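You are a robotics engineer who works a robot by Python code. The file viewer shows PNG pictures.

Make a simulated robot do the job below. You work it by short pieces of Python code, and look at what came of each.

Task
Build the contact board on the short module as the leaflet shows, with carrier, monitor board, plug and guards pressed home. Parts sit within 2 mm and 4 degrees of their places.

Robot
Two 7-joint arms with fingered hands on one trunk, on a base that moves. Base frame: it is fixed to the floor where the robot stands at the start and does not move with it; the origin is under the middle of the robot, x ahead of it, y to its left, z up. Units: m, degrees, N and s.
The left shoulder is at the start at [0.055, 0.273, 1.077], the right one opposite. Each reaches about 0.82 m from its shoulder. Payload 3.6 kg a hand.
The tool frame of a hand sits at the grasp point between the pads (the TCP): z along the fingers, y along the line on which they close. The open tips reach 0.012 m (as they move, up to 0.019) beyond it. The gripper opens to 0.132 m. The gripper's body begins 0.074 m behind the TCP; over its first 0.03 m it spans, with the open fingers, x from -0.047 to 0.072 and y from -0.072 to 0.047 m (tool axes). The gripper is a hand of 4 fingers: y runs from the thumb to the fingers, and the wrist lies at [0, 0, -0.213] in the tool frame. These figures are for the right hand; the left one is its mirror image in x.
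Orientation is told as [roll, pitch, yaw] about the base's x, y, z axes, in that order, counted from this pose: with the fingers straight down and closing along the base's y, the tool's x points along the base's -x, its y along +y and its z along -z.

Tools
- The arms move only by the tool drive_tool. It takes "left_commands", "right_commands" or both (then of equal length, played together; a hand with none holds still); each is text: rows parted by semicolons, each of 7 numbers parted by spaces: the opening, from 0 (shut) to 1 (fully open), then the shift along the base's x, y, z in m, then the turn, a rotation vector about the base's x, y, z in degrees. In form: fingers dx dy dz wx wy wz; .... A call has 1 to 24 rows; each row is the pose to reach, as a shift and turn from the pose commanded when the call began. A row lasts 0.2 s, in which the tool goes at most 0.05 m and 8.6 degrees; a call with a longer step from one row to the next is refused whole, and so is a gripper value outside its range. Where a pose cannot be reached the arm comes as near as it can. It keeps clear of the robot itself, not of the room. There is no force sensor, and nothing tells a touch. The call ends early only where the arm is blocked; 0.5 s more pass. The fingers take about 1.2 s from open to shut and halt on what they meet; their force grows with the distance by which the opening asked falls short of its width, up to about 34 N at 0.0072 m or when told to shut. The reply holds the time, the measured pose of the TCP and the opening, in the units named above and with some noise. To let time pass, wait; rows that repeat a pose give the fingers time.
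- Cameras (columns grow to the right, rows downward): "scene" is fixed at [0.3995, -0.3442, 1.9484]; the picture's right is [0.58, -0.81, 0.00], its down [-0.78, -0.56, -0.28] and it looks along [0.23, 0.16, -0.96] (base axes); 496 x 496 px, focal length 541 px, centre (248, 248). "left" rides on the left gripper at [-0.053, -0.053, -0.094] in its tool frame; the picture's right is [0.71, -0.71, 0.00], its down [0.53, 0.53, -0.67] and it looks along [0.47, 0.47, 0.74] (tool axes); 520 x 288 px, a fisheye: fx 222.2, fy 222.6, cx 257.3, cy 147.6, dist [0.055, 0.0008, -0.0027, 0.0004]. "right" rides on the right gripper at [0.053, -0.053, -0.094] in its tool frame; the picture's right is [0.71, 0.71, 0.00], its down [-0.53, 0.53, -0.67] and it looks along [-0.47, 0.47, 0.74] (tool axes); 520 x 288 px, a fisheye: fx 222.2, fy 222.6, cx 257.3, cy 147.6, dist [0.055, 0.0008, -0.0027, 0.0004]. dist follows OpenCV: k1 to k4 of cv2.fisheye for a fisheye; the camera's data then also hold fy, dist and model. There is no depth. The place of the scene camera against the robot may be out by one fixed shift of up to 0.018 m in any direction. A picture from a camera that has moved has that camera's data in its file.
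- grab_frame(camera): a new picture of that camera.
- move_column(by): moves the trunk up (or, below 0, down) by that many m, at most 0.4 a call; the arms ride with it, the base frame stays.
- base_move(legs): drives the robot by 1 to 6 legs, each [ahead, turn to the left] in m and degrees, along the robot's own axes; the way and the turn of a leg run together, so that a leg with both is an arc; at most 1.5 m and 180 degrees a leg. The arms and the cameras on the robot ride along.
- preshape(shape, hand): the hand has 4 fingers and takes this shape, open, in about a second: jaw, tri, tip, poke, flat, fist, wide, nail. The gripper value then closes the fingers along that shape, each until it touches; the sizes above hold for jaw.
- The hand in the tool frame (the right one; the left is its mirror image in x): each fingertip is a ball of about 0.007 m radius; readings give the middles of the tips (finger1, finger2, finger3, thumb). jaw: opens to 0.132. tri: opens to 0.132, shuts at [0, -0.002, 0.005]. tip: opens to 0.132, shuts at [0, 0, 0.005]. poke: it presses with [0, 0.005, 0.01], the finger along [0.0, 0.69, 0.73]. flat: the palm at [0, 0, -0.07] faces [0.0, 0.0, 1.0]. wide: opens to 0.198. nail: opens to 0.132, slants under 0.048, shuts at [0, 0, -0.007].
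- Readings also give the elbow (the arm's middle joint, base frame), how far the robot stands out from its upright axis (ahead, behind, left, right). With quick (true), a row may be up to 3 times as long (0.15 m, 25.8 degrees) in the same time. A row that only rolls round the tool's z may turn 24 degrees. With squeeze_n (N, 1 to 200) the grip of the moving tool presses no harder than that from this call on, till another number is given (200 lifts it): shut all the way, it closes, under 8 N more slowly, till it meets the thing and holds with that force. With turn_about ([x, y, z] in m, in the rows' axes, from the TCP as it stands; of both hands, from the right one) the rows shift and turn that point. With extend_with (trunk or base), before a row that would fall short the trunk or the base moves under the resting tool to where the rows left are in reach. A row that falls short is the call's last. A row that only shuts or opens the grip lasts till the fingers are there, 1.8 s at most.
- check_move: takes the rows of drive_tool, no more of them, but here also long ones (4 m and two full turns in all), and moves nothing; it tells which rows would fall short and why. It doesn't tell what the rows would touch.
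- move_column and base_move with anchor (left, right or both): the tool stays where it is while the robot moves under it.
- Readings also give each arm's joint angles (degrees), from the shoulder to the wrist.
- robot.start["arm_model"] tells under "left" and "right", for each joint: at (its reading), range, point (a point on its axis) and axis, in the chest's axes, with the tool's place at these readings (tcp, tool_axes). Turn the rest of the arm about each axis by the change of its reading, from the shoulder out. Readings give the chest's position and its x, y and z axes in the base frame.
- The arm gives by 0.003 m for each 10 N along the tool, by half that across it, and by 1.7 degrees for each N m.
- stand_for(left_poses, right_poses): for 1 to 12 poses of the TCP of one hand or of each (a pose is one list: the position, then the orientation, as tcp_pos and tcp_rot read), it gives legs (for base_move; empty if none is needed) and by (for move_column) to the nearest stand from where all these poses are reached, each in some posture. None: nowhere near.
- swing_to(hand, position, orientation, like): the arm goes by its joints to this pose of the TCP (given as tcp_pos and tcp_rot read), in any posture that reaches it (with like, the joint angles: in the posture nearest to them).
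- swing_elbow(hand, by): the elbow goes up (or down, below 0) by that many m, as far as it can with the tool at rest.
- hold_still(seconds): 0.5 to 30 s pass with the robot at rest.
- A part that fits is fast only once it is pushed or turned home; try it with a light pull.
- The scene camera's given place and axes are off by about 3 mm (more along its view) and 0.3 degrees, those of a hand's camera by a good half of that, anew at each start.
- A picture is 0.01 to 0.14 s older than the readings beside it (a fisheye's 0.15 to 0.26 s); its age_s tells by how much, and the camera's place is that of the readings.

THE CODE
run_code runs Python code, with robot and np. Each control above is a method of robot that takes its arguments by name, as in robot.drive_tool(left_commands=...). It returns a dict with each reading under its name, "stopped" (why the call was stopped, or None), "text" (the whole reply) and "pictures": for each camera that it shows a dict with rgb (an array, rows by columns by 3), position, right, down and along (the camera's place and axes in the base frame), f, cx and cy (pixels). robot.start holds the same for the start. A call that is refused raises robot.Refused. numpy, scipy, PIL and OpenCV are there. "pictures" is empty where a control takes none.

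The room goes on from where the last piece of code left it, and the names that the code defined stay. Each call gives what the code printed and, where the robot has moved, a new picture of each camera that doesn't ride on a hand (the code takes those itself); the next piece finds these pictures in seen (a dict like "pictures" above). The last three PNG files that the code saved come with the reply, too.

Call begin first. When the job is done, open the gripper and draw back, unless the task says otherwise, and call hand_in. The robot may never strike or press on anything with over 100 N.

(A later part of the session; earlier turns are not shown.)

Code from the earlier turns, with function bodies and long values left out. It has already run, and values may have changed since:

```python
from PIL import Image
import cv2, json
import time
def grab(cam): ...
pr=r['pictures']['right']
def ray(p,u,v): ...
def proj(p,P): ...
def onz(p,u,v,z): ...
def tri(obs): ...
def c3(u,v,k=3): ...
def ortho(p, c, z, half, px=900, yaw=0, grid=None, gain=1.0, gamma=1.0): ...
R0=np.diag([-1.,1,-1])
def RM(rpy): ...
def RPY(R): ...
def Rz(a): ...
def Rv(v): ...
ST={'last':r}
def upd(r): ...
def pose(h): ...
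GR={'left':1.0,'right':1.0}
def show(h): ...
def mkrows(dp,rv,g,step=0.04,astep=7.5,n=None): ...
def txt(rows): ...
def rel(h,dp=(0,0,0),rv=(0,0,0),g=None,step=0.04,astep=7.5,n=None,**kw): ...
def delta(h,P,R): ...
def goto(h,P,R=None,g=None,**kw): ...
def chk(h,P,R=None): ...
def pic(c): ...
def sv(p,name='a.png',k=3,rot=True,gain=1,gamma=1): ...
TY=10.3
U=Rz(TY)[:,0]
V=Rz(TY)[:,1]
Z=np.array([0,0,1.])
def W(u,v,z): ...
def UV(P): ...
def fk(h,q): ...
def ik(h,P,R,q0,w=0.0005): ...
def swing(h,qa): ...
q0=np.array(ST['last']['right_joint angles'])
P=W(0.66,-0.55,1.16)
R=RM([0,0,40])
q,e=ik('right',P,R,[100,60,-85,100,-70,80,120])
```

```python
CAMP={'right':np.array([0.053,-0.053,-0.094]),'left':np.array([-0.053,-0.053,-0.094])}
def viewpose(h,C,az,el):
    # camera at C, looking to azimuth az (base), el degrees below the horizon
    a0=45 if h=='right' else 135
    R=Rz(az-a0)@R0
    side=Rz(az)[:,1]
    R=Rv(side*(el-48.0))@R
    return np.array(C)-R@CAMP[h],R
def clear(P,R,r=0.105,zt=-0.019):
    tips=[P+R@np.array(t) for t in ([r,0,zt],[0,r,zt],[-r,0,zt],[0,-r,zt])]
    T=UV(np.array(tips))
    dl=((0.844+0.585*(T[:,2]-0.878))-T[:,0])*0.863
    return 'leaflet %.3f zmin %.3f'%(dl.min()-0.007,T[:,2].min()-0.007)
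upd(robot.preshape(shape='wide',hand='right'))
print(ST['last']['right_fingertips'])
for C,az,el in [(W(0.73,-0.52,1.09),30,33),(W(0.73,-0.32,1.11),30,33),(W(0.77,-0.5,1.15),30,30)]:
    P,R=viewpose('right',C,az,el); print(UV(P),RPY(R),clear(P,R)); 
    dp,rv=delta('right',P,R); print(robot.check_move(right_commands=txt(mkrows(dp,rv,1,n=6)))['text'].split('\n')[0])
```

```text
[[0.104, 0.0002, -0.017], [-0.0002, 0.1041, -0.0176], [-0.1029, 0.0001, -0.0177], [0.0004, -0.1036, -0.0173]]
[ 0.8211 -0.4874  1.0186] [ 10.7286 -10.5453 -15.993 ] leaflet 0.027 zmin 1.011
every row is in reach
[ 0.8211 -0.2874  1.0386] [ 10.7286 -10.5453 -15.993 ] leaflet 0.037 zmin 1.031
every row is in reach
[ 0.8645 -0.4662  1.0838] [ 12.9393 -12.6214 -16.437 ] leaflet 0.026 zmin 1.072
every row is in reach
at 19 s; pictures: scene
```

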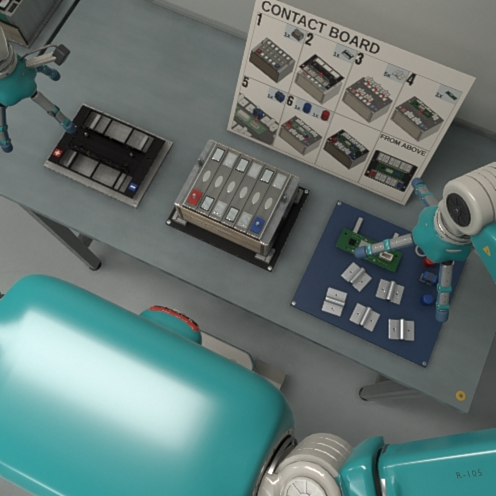

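```python
P,R=viewpose('right',W(0.70,-0.52,1.11),30,33)
goto('right',W(0.70,-0.52,1.12),R); goto('right',P,R); show('right')
p=pic('right'); sv(p); LP=[p]
def leaf(p,v0,v1,s0,s1,px=1200):
    sc=px/abs(v1-v0); H=int((s1-s0)*sc)
    jj,ii=np.meshgrid(np.arange(px),np.arange(H))
    v=v0-jj/sc; s=s1-ii/sc
    Pw=(0.844+0.505*s)[...,None]*U+v[...,None]*V+(0.878+0.863*s)[...,None]*Z
    uv=proj(p,Pw).astype(np.float32)
    return Image.fromarray(cv2.remap(p['rgb'],uv[...,0],uv[...,1],cv2.INTER_CUBIC))
leaf(p,-0.11,-0.545,-0.01,0.3,1400).save('b.png')
```

```text
>> ["right joints allow a turn about the tool's z of: [0.0, -340.0]"]
  >> ["right joints allow a turn about the tool's z of: [20.0, -340.0]"]
right t 22.7 pos [0.8658, -0.3378, 1.0375] rot [10.6, -10.7, -15.4] w 0.1956 q [107.2, 61.6, -104.0, 96.8, -76.0, 60.1, 166.5]
at 23 s; pictures: scene, a.png, b.png
```

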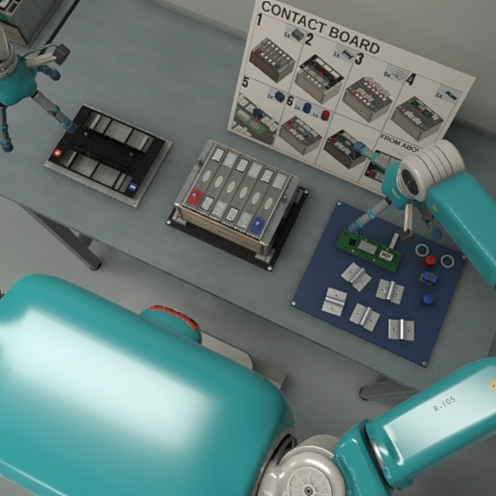

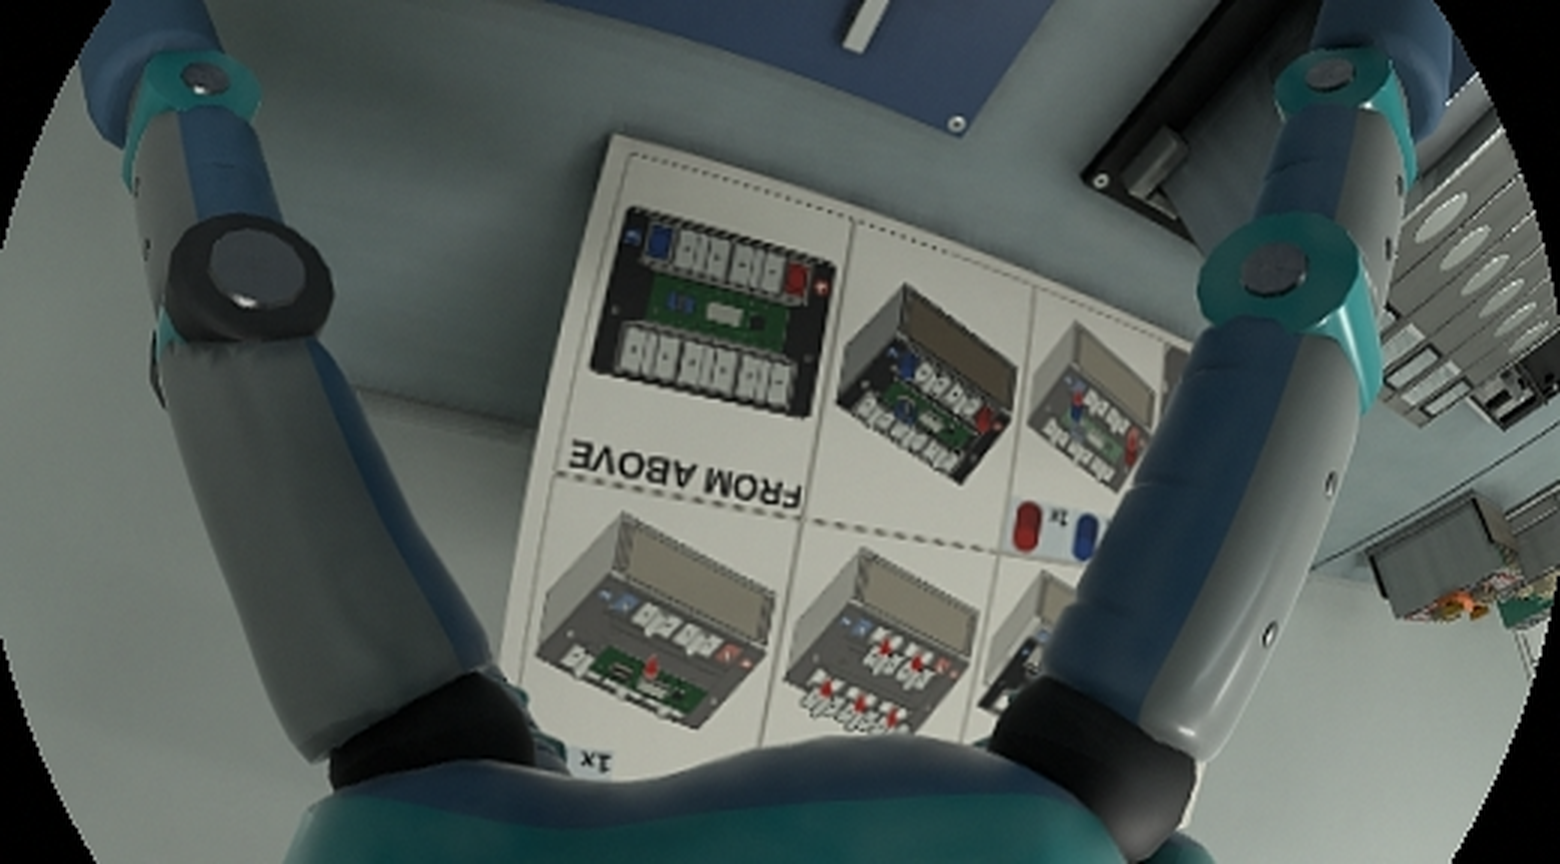

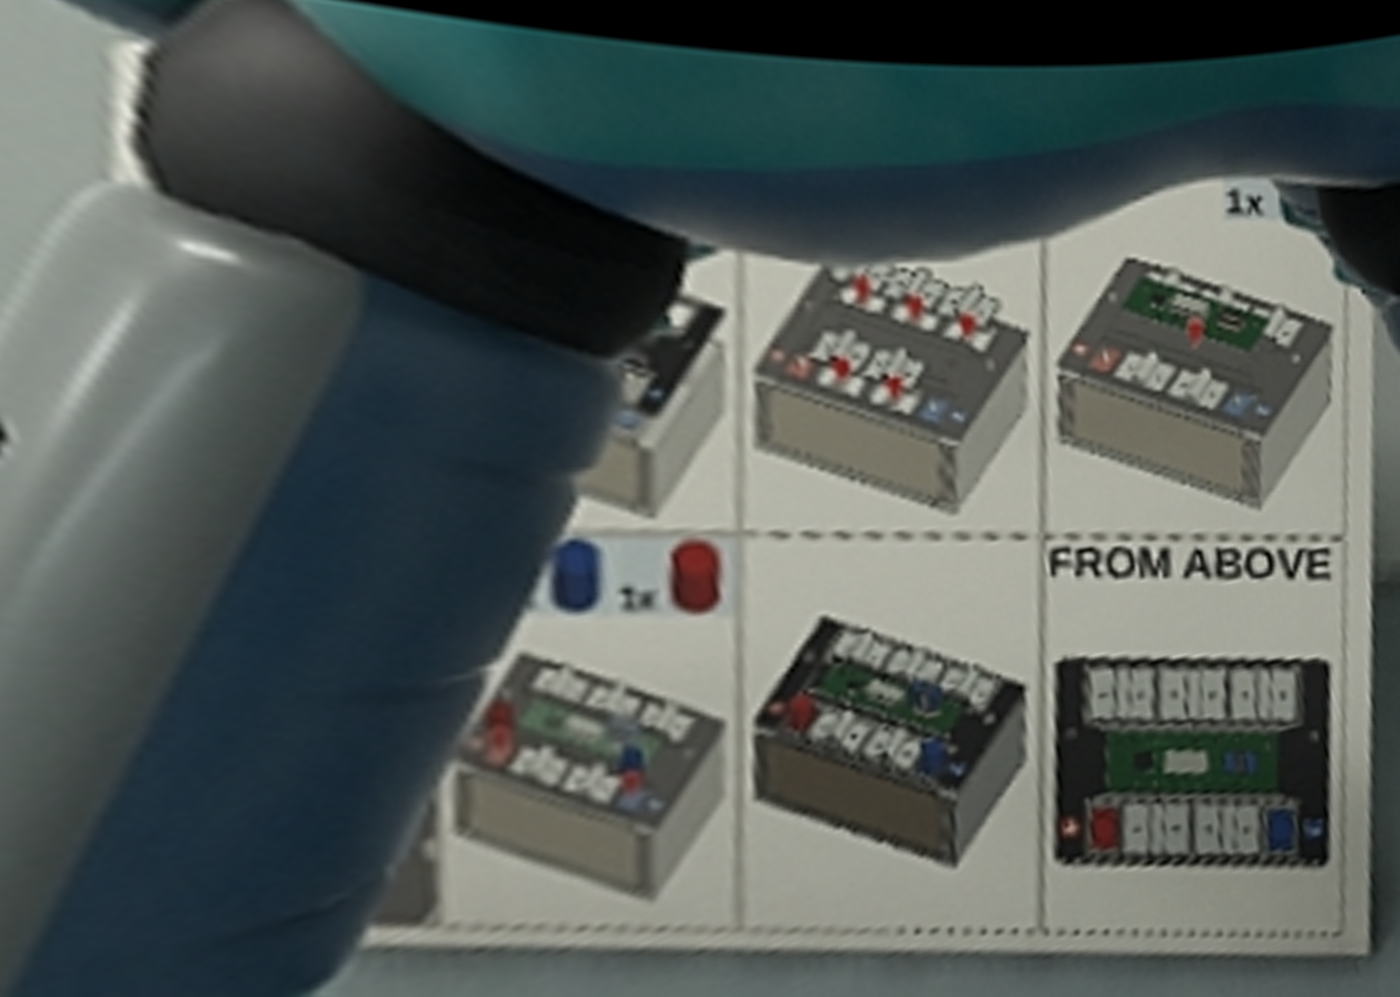

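```python
P,R=viewpose('right',W(0.72,-0.50,1.13),30,33); goto('right',P,R)
P,R=viewpose('right',W(0.73,-0.25,1.11),30,33); print(clear(P,R))
goto('right',P,R); show('right')
p=pic('right'); LP.append(p)
leaf(p,-0.11,-0.33,-0.01,0.26,1100).save('a.png')
P,R=viewpose('right',W(0.76,-0.27,1.16),30,30); print(clear(P,R))
goto('right',P,R); show('right')
p=pic('right'); LP.append(p)
leaf(p,-0.11,-0.33,0.03,0.3,1100).save('b.png')
```

```text
>> ["right joints allow a turn about the tool's z of: [10.0, -340.0]"]
leaflet 0.037 zmin 1.031
  >> ["right joints allow a turn about the tool's z of: [0.0, -350.0]"]
right t 25.4 pos [0.8485, -0.0661, 1.0373] rot [11.1, -10.4, -16.0] w 0.1956 q [116.1, 14.8, -110.0, 58.3, -57.0, 60.2, 172.3]
leaflet 0.039 zmin 1.082
  >> ["right joints allow a turn about the tool's z of: [10.0, -340.0]"]
right t 26.4 pos [0.8799, -0.0807, 1.0936] rot [12.7, -12.4, -16.2] w 0.1956 q [117.8, 17.1, -108.0, 51.6, -55.9, 65.1, 165.6]
at 26 s; pictures: scene, a.png, b.png
```

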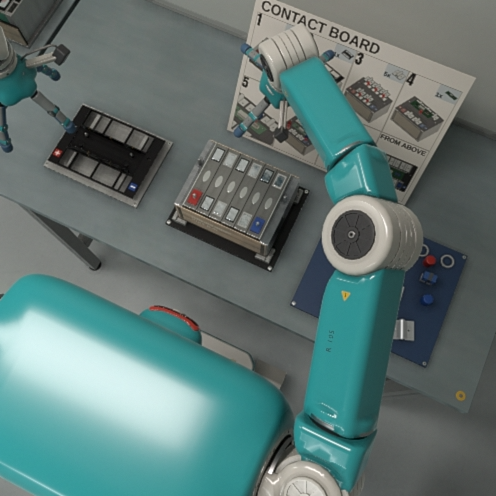

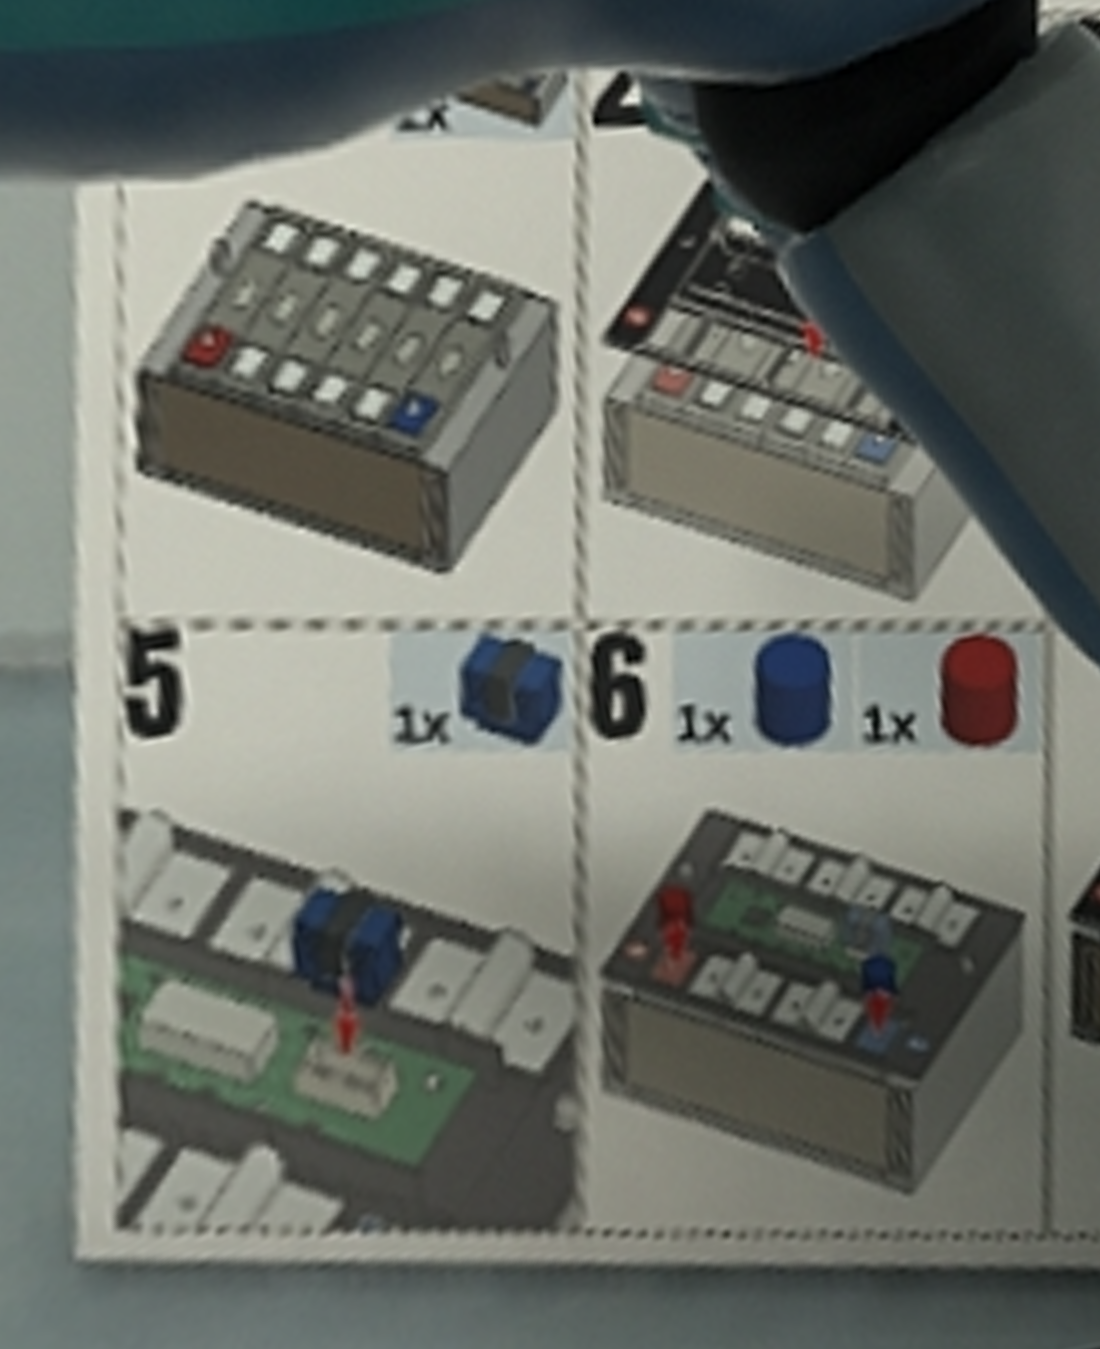

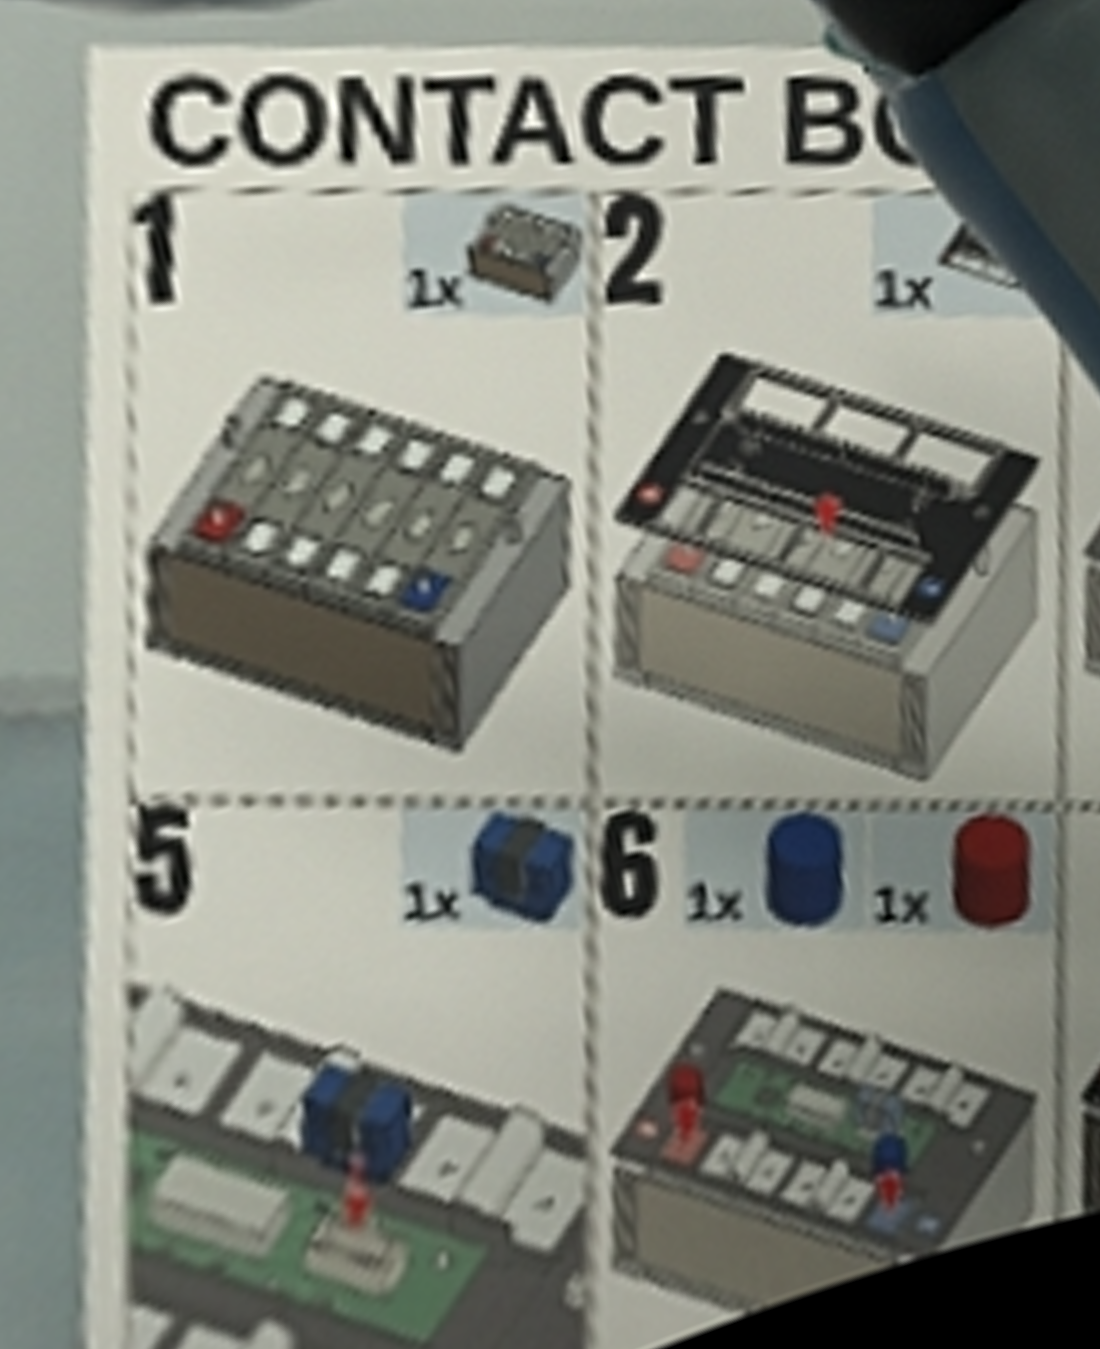

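```python
def shot(h,wait=0.3):
    time.sleep(wait)
    p=pic(h); P,R=pose(h); p['tcp']=P; p['R']=R; p['h']=h
    return p
def turn_to(h,P,yaw,g=None,**kw):
    # vertical hand; yaw taken as an absolute, unwrapped angle
    p,Rc=pose(h); y0=RPY(Rc)[2]
    lo=-30 if h=='right' else -140
    y0=(y0-lo)%360+lo
    n=int(np.ceil(abs(yaw-y0)/150))
    for k in range(1,max(n,1)+1):
        f=k/max(n,1); r=goto(h,p+(np.array(P)-p)*f,[0,0,y0+(yaw-y0)*f],g,**kw)
    return r
_rel=rel
def rel(h,dp=(0,0,0),rv=(0,0,0),g=None,step=0.04,astep=7.5,n=None,**kw):
    if g is not None: GR[h]=g
    dp=np.array(dp,float); rv=np.array(rv,float)
    N=n or max(1,int(np.ceil(max(np.linalg.norm(dp)/step,np.linalg.norm(rv)/astep)-1e-9)))
    parts=int(np.ceil(N/24))
    for i in range(parts):
        r=upd(robot.drive_tool(**{h+'_commands':txt(mkrows(dp/parts,rv/parts,GR[h],n=int(np.ceil(N/parts))))},**kw))
        extra=[l for l in r['text'].split('\n') if not l.startswith(('time','left_','right_','trunk travel','robot x','stands out','chest')) and 'joints allow a turn' not in l]
        if extra: print('  >>',extra)
        if r.get('stopped'): break
    return r
goto('right',W(0.72,-0.22,1.08),[0,0,10])
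MV=[]
for yaw in (10,55,100,145,190,235,280):
    turn_to('right',W(0.70,-0.22,1.03),yaw); show('right'); MV.append(shot('right'))
def montage(ims,cols,name='a.png'):
    w=max(i.width for i in ims); h=max(i.height for i in ims); rows=(len(ims)+cols-1)//cols
    M=Image.new('RGB',(w*cols,h*rows))
    for k,i in enumerate(ims): M.paste(i,((k%cols)*w,(k//cols)*h))
    M.save(name)
sv(MV[0],'a.png'); sv(MV[3],'b.png')
montage([ortho(p,W(0.70,-0.22,0),0.97,(0.1,0.13),520,TY) for p in MV],3,'c.png')
```

```text
right t 28.9 pos [0.7275, -0.0918, 1.0272] rot [0.1, 0.2, 9.9] w 0.1957 q [119.7, 19.1, -105.9, 77.6, -52.2, 67.1, 158.5]
right t 30.6 pos [0.7287, -0.0915, 1.0325] rot [-0.2, 0.0, 55.2] w 0.1954 q [115.5, 20.1, -99.1, 77.5, -59.3, 72.1, 116.3]
right t 32.3 pos [0.7289, -0.0903, 1.0289] rot [0.1, 0.0, 99.9] w 0.1954 q [111.2, 20.5, -93.4, 77.6, -65.2, 75.6, 73.9]
right t 34.0 pos [0.7273, -0.0929, 1.0293] rot [-0.2, -0.1, 145.0] w 0.1954 q [107.9, 21.1, -88.3, 78.4, -70.0, 79.2, 30.7]
right t 35.7 pos [0.7293, -0.0889, 1.0301] rot [0.4, 0.1, -170.1] w 0.1954 q [105.2, 20.1, -84.1, 77.2, -73.6, 82.9, -13.6]
right t 37.7 pos [0.7275, -0.0921, 1.0301] rot [-0.3, -0.3, -125.1] w 0.1954 q [102.5, 20.4, -80.6, 78.0, -76.5, 85.4, -57.8]
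right t 39.5 pos [0.7281, -0.0927, 1.0314] rot [0.0, 0.4, -79.9] w 0.1954 q [100.6, 20.3, -77.6, 78.5, -79.4, 87.2, -102.4]
at 40 s; pictures: scene, a.png, b.png, c.png
```

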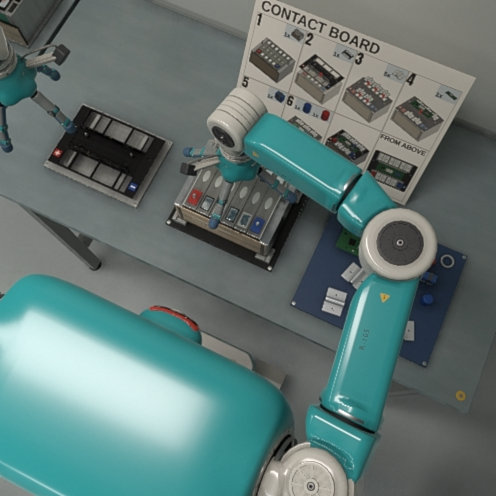

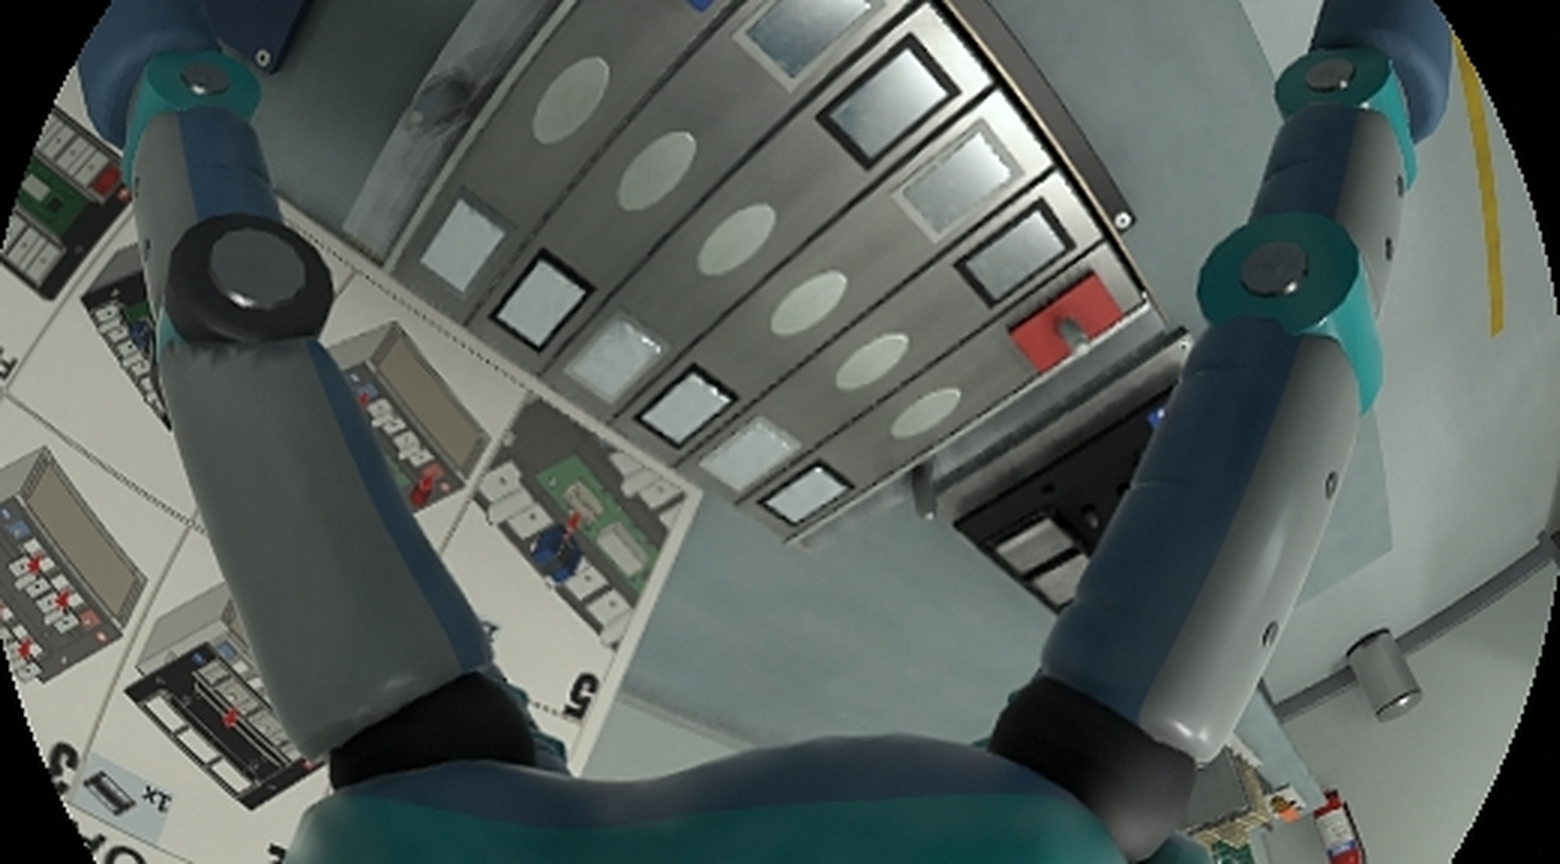

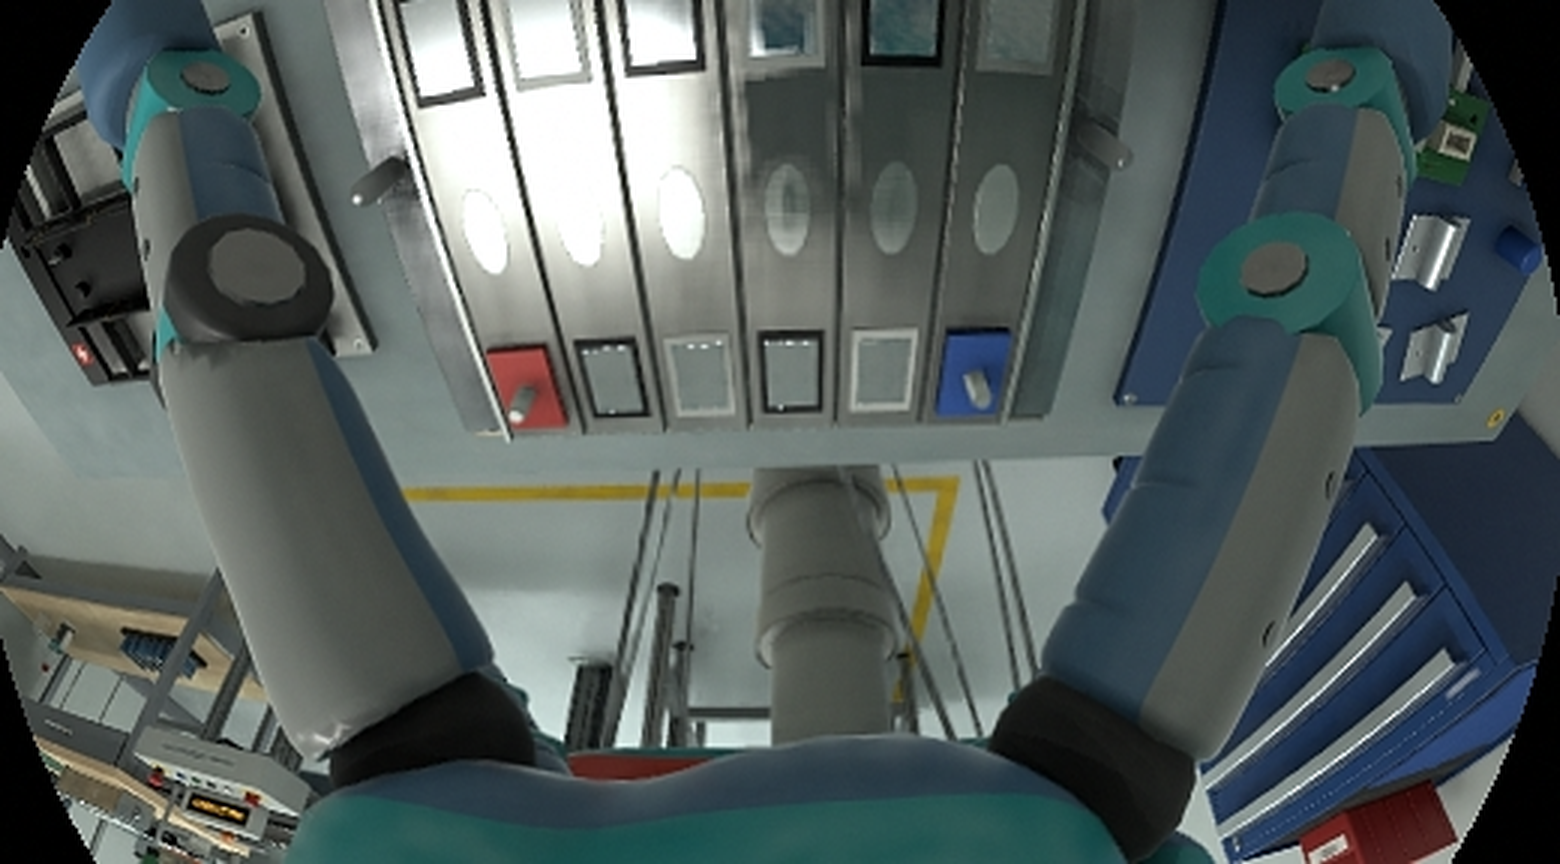

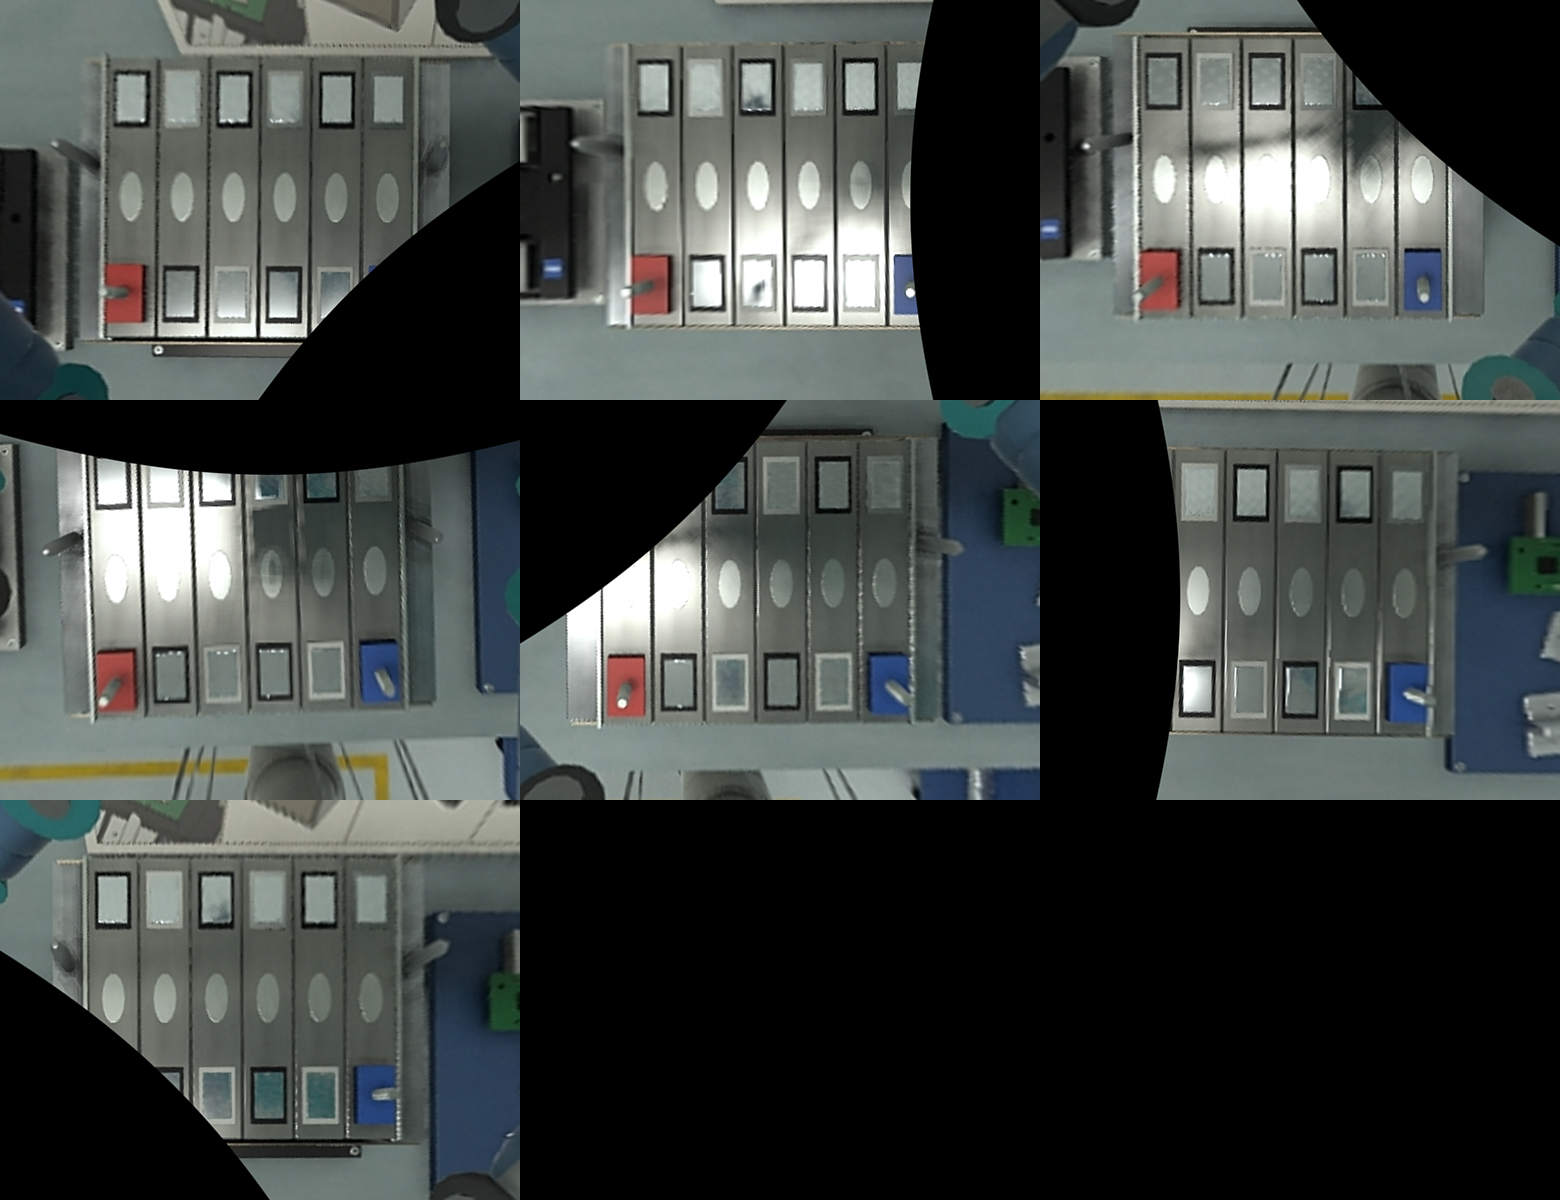

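```python
A=[];B=[]
for i in range(8):
    p=pic('right'); A.append(np.r_[p['position'],p['along'],p['right']])
A=np.array(A); print(A)
for i in range(8):
    r=upd(robot.hold_still(seconds=0.5)); B.append(np.r_[r['right_tcp_pos'],r['right_tcp_rot'],r['right_joint angles']])
B=np.array(B); print(B); print(B.std(0)); print(r['time'])
p=pic('right'); P=B[:,:3].mean(0); R=RM(B[:,3:6].mean(0))
print(R.T@(A[:,:3].mean(0)-P), R.T@A[:,3:6].mean(0), R.T@A[:,6:9].mean(0))
```

```text
[[ 0.667  -0.0519  1.1242  0.5483 -0.3761 -0.7469  0.571   0.8209  0.0059]
 [ 0.667  -0.0519  1.1242  0.5483 -0.3761 -0.7469  0.571   0.8209  0.0059]
 [ 0.667  -0.0519  1.1242  0.5483 -0.3761 -0.7469  0.571   0.8209  0.0059]
 [ 0.667  -0.0519  1.1242  0.5483 -0.3761 -0.7469  0.571   0.8209  0.0059]
 [ 0.667  -0.0519  1.1242  0.5483 -0.3761 -0.7469  0.571   0.8209  0.0059]
 [ 0.667  -0.0519  1.1242  0.5483 -0.3761 -0.7469  0.571   0.8209  0.0059]
 [ 0.667  -0.0519  1.1242  0.5483 -0.3761 -0.7469  0.571   0.8209  0.0059]
 [ 0.667  -0.0519  1.1242  0.5483 -0.3761 -0.7469  0.571   0.8209  0.0059]]
[[   0.728    -0.0926    1.0313   -0.1       0.4     -79.9     100.5      20.3     -77.6      78.4     -79.4      87.2    -102.3   ]
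 [   0.728    -0.0926    1.0313   -0.1       0.4     -79.9     100.6      20.3     -77.6      78.4     -79.4      87.2    -102.3   ]
 [   0.728    -0.0926    1.0313   -0.1       0.4     -79.9     100.6      20.3     -77.6      78.4     -79.4      87.2    -102.3   ]
 [   0.728    -0.0926    1.0313   -0.1       0.4     -79.9     100.6      20.3     -77.6      78.4     -79.4      87.2    -102.3   ]
 [   0.728    -0.0926    1.0313   -0.1       0.4     -79.9     100.6      20.3     -77.6      78.4     -79.4      87.2    -102.3   ]
 [   0.728    -0.0926    1.0313   -0.1       0.4     -79.9     100.6      20.3     -77.6      78.4     -79.4      87.2    -102.3   ]
 [   0.728    -0.0926    1.0313   -0.1       0.4     -79.9     100.6      20.3     -77.6      78.4     -79.4      87.2    -102.3   ]
 [   0.728    -0.0926    1.0313   -0.1       0.4     -79.9     100.6      20.3     -77.6      78.4     -79.4      87.2    -102.3   ]]
[0.     0.     0.     0.     0.     0.     0.0331 0.     0.     0.     0.     0.     0.    ]
43.6
[ 0.0514 -0.0531 -0.0925] [-0.4716  0.4751  0.7428] [ 0.7081  0.7061 -0.0022]
at 44 s; pictures: scene
```

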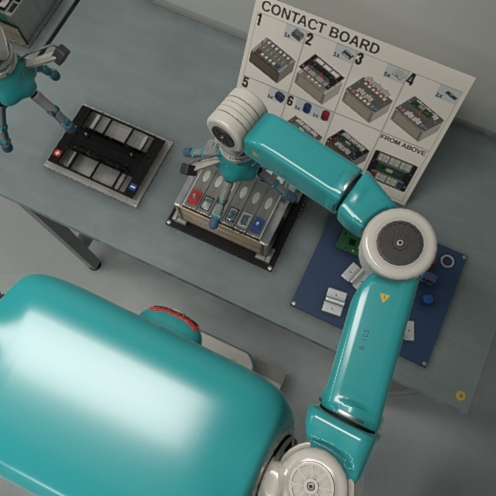

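```python
for p in MV:
    R=p['R']; print(R.T@(p['position']-p['tcp']), R.T@p['along'], R.T@p['right'], UV(p['position']))
ortho(MV[0],W(0.705,-0.215,0),0.96,(0.085,0.115),1380,TY,grid=0.01).save('a.png')
ortho(MV[4],W(0.705,-0.215,0),0.96,(0.085,0.115),1380,TY,grid=0.01).save('b.png')
```

```text
[ 0.053  -0.0542 -0.0937] [-0.472   0.4722  0.7445] [0.708  0.7062 0.001 ] [ 0.6464 -0.2744  1.121 ]
[ 0.0539 -0.0551 -0.0927] [-0.4705  0.4721  0.7454] [ 0.7063  0.7079 -0.0025] [ 0.7011 -0.2971  1.1254]
[ 0.054  -0.0521 -0.0928] [-0.473   0.4716  0.7442] [0.7064 0.7077 0.0006] [ 0.7529 -0.2735  1.1216]
[ 0.0547 -0.0531 -0.0943] [-0.4731  0.4724  0.7436] [ 0.7061  0.708  -0.0005] [ 0.7751 -0.2233  1.1237]
[ 0.0511 -0.0512 -0.0944] [-0.4738  0.4702  0.7446] [0.7068 0.7074 0.003 ] [ 0.753  -0.1663  1.1242]
[ 0.0512 -0.0522 -0.0939] [-0.4715  0.4727  0.7445] [ 0.7069  0.7072 -0.0012] [ 0.6998 -0.1476  1.124 ]
[ 0.0515 -0.053  -0.0924] [-0.4716  0.4738  0.7436] [ 0.7081  0.7061 -0.001 ] [ 0.647  -0.1703  1.1242]
at 44 s; pictures: a.png, b.png
```

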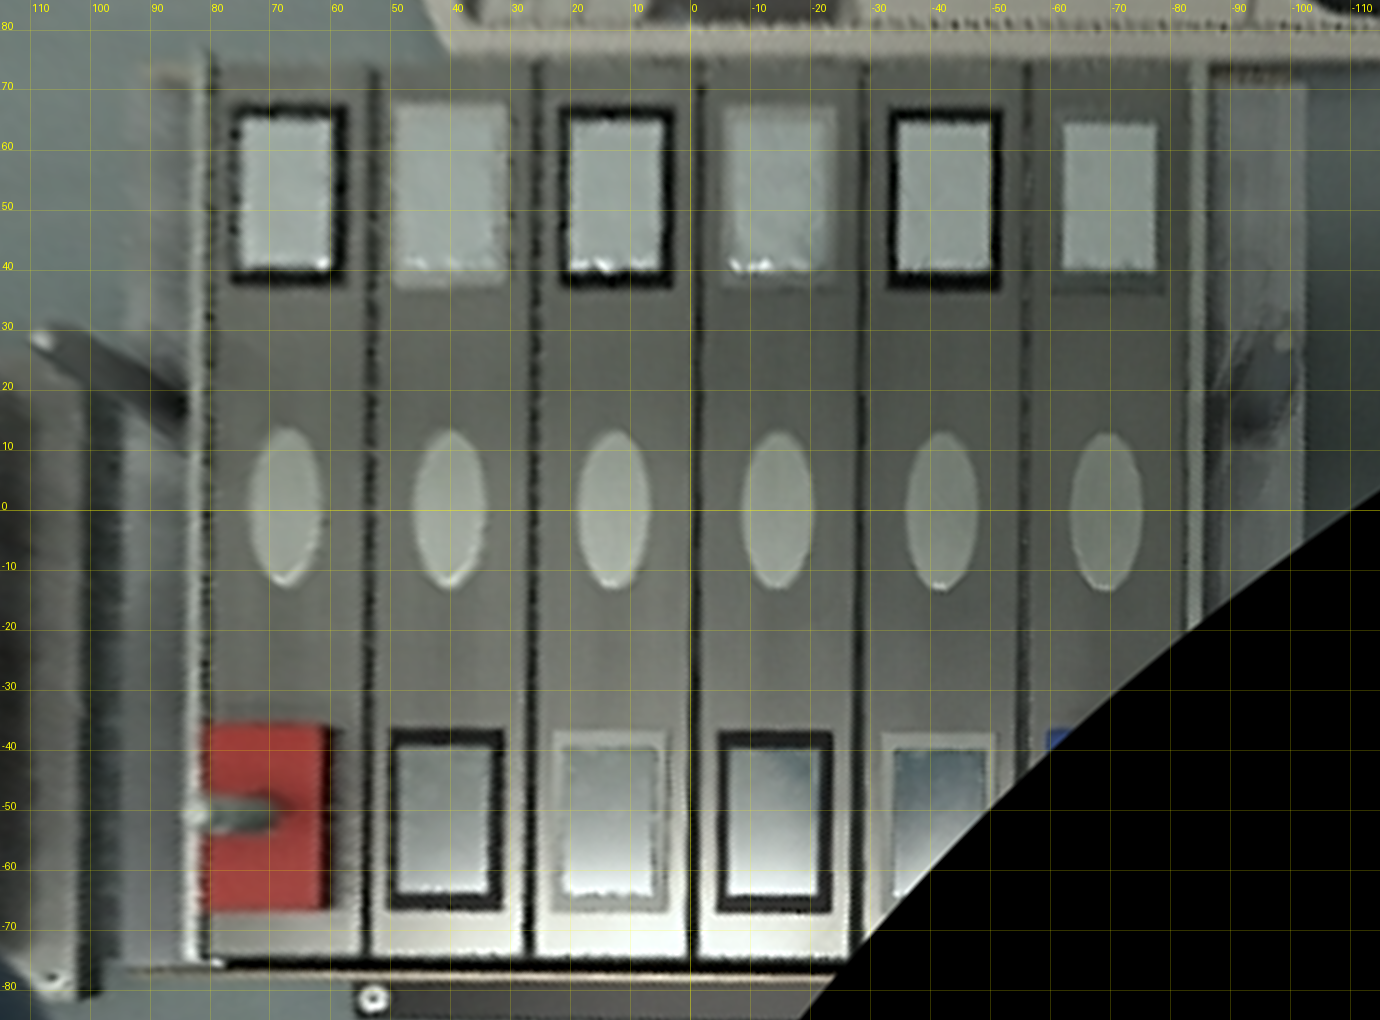

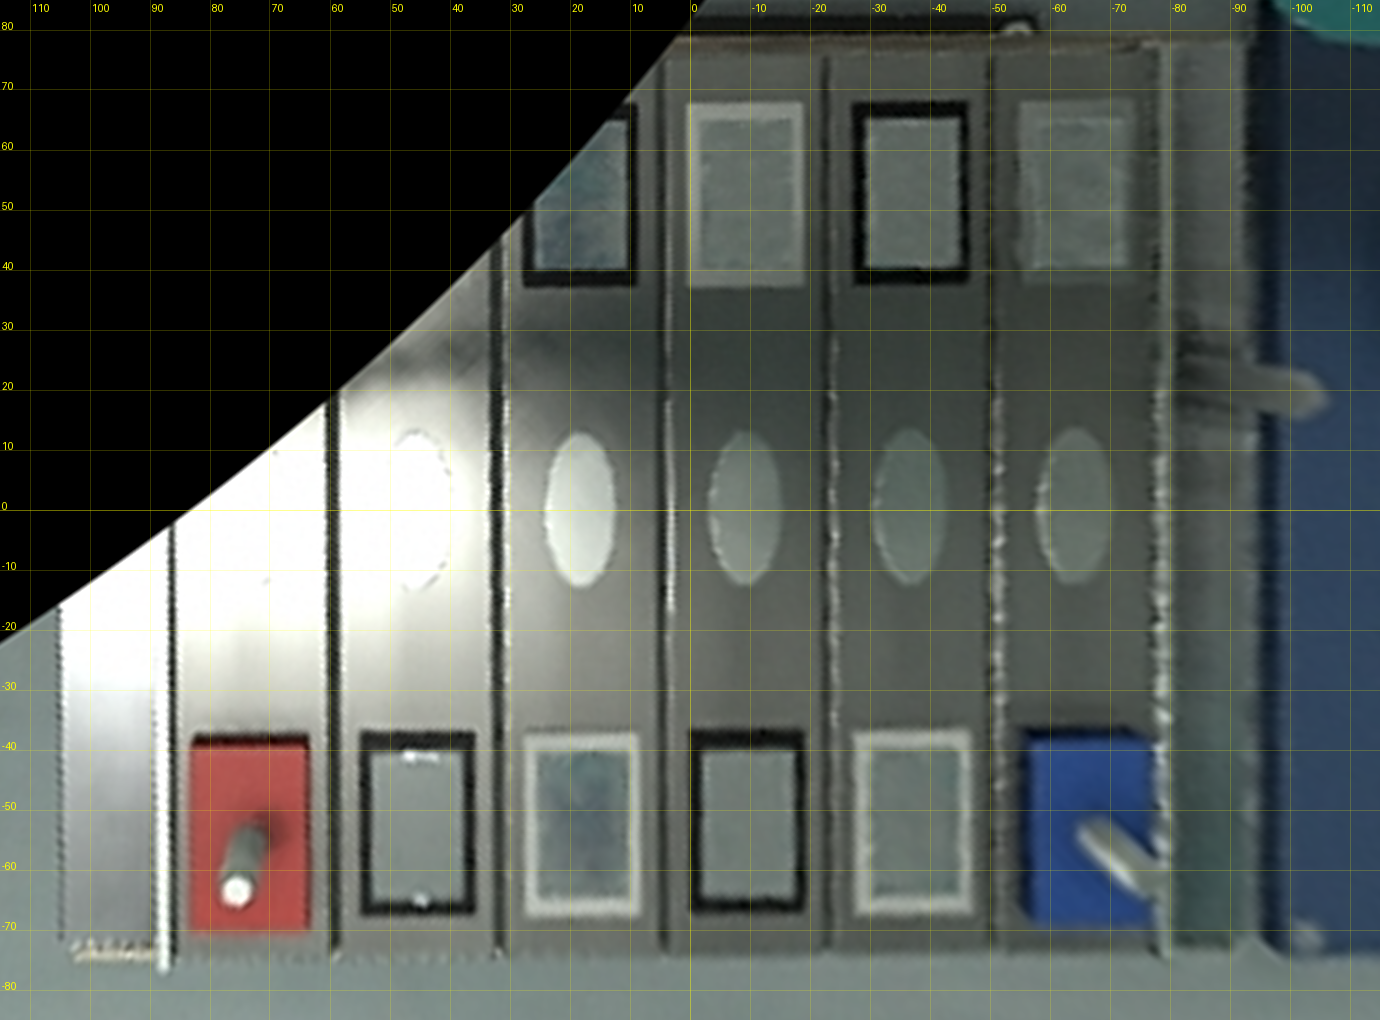

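```python
from scipy.ndimage import map_coordinates, gaussian_filter
def gray(p,sig=0.6,mode='log'):
    k=('g',sig,mode)
    if k not in p:
        a=p['rgb'].astype(float)
        g=np.log(a.mean(2)+25) if mode=='log' else a.mean(2)/255
        p[k]=gaussian_filter(g,sig)
    return p[k]
def samp(p,P,img):
    uv=proj(p,P); return map_coordinates(img,[uv[...,1],uv[...,0]],order=1,mode='nearest'),uv
def shape_ell(a,b,n=32):
    t=np.linspace(0,2*np.pi,n,endpoint=False); P=np.c_[a*np.cos(t),b*np.sin(t)]; N=np.c_[np.cos(t)/a,np.sin(t)/b]
    return P,N/np.linalg.norm(N,axis=1)[:,None]
def shape_rect(a,b,n=8):
    t=np.linspace(-.8,.8,n); o=np.ones(n); z=0*o
    return np.r_[np.c_[a*o,b*t],np.c_[-a*o,b*t],np.c_[a*t,b*o],np.c_[a*t,-b*o]],np.r_[np.c_[o,z],np.c_[-o,z],np.c_[z,o],np.c_[z,-o]]
def match(p,c,z,shape,sign,rng_=0.006,yaw=TY,d=0.0005,img=None):
    # c: base xy; returns best centre (base) and score; sign +1: brighter inside
    Ps,Ns=shape; Rr=Rz(yaw)[:,:2]; Ps=Ps@Rr.T; Ns=Ns@Rr.T; img=gray(p) if img is None else img
    c=np.array([c[0],c[1],z])
    for rr,st in ((rng_,0.0005),(0.0006,0.0001)):
        g=np.arange(-rr,rr+1e-9,st); D=np.stack(np.meshgrid(g,g,[0.]),-1).reshape(-1,3)
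        Q=c+D[:,None]+Ps[None]
        a,uv=samp(p,Q-Ns*d,img); b,_=samp(p,Q+Ns*d,img)
        e=(a-b)*sign if sign else np.abs(a-b)
        s=np.tanh(e/0.15).mean(1); k=s.argmax(); c=c+D[k]
    inside=(uv[k,:,1].min()>3)&(uv[k,:,1].max()<284)&(uv[k,:,0].min()>3)&(uv[k,:,0].max()<516)
    return c,s[k] if inside else 0
PITCH=0.0272
FE=[]
for i in range(6):
    v=(2.5-i)*PITCH
    FE.append(('e',0,2.5-i,shape_ell(0.013,0.006),1))
    FE.append(('b' if i%2==0 else 'w',1,2.5-i,shape_rect(0.015,0.0097),-1 if i%2==0 else 1))
    if 0<i<5: FE.append(('b' if i%2==1 else 'w',-1,2.5-i,shape_rect(0.015,0.0097),-1 if i%2==1 else 1))
def modobs(p,c0=(0.705,-0.213),rng_=0.006,z=0.96):
    o=[]
    for k,(t,su,sv_,sh,sg) in enumerate(FE):
        if t=='w': continue
        c,s=match(p,W(c0[0]+su*0.052,c0[1]+sv_*PITCH,0),z,sh,sg,rng_)
        if s>0.35: o.append((k,proj(p,c),s,UV(c)[:2]-[c0[0]+su*0.052,c0[1]+sv_*PITCH]))
    return o
for p in MV:
    p['obs']=modobs(p); print(len(p['obs']),' '.join('%s(%.1f,%.1f)'%(FE[k][0],*(d*1000)) for k,uv,s,d in p['obs']))
```

```text
11 e(0.6,-2.5) b(0.6,-2.7) e(-0.1,-2.8) b(0.3,-2.0) e(-0.0,-2.9) b(0.2,-3.2) e(-0.1,-3.0) b(0.1,-2.7) e(-0.4,-3.2) b(-0.1,-3.6) e(-0.4,-3.4)
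10 e(2.3,-4.1) b(2.8,-3.2) e(2.6,-3.8) b(3.0,-4.1) e(2.7,-3.8) b(2.8,-3.4) e(2.8,-4.0) b(2.6,-4.2) e(3.0,-4.2) b(3.1,-4.0)
8 e(2.5,0.9) b(3.1,1.5) e(2.3,0.6) b(2.6,0.5) b(2.8,0.6) b(2.4,-0.2) e(2.5,-0.2) e(2.3,-0.7)
7 e(0.9,2.0) b(2.2,-0.2) e(2.7,0.9) e(4.0,0.6) b(3.6,-0.9) e(4.8,0.3) e(5.7,-0.0)
7 b(-0.4,2.6) e(0.1,2.6) e(0.3,2.4) b(-0.1,1.9) e(0.5,2.2) b(0.8,1.8) e(0.7,2.0)
8 e(0.0,1.7) e(-0.5,1.5) b(-0.1,0.5) e(-1.0,1.3) b(-0.8,1.6) e(-1.1,1.0) b(-0.8,-0.3) e(-1.7,0.8)
10 e(-0.6,-0.1) b(-0.6,0.0) e(-0.8,-0.4) e(-0.5,-0.6) b(-0.4,-0.5) e(-0.8,-0.9) b(-0.3,-1.4) e(-0.4,-1.0) b(-0.0,-1.3) e(-0.6,-1.1)
at 44 s; pictures: none, as the robot has not moved
```

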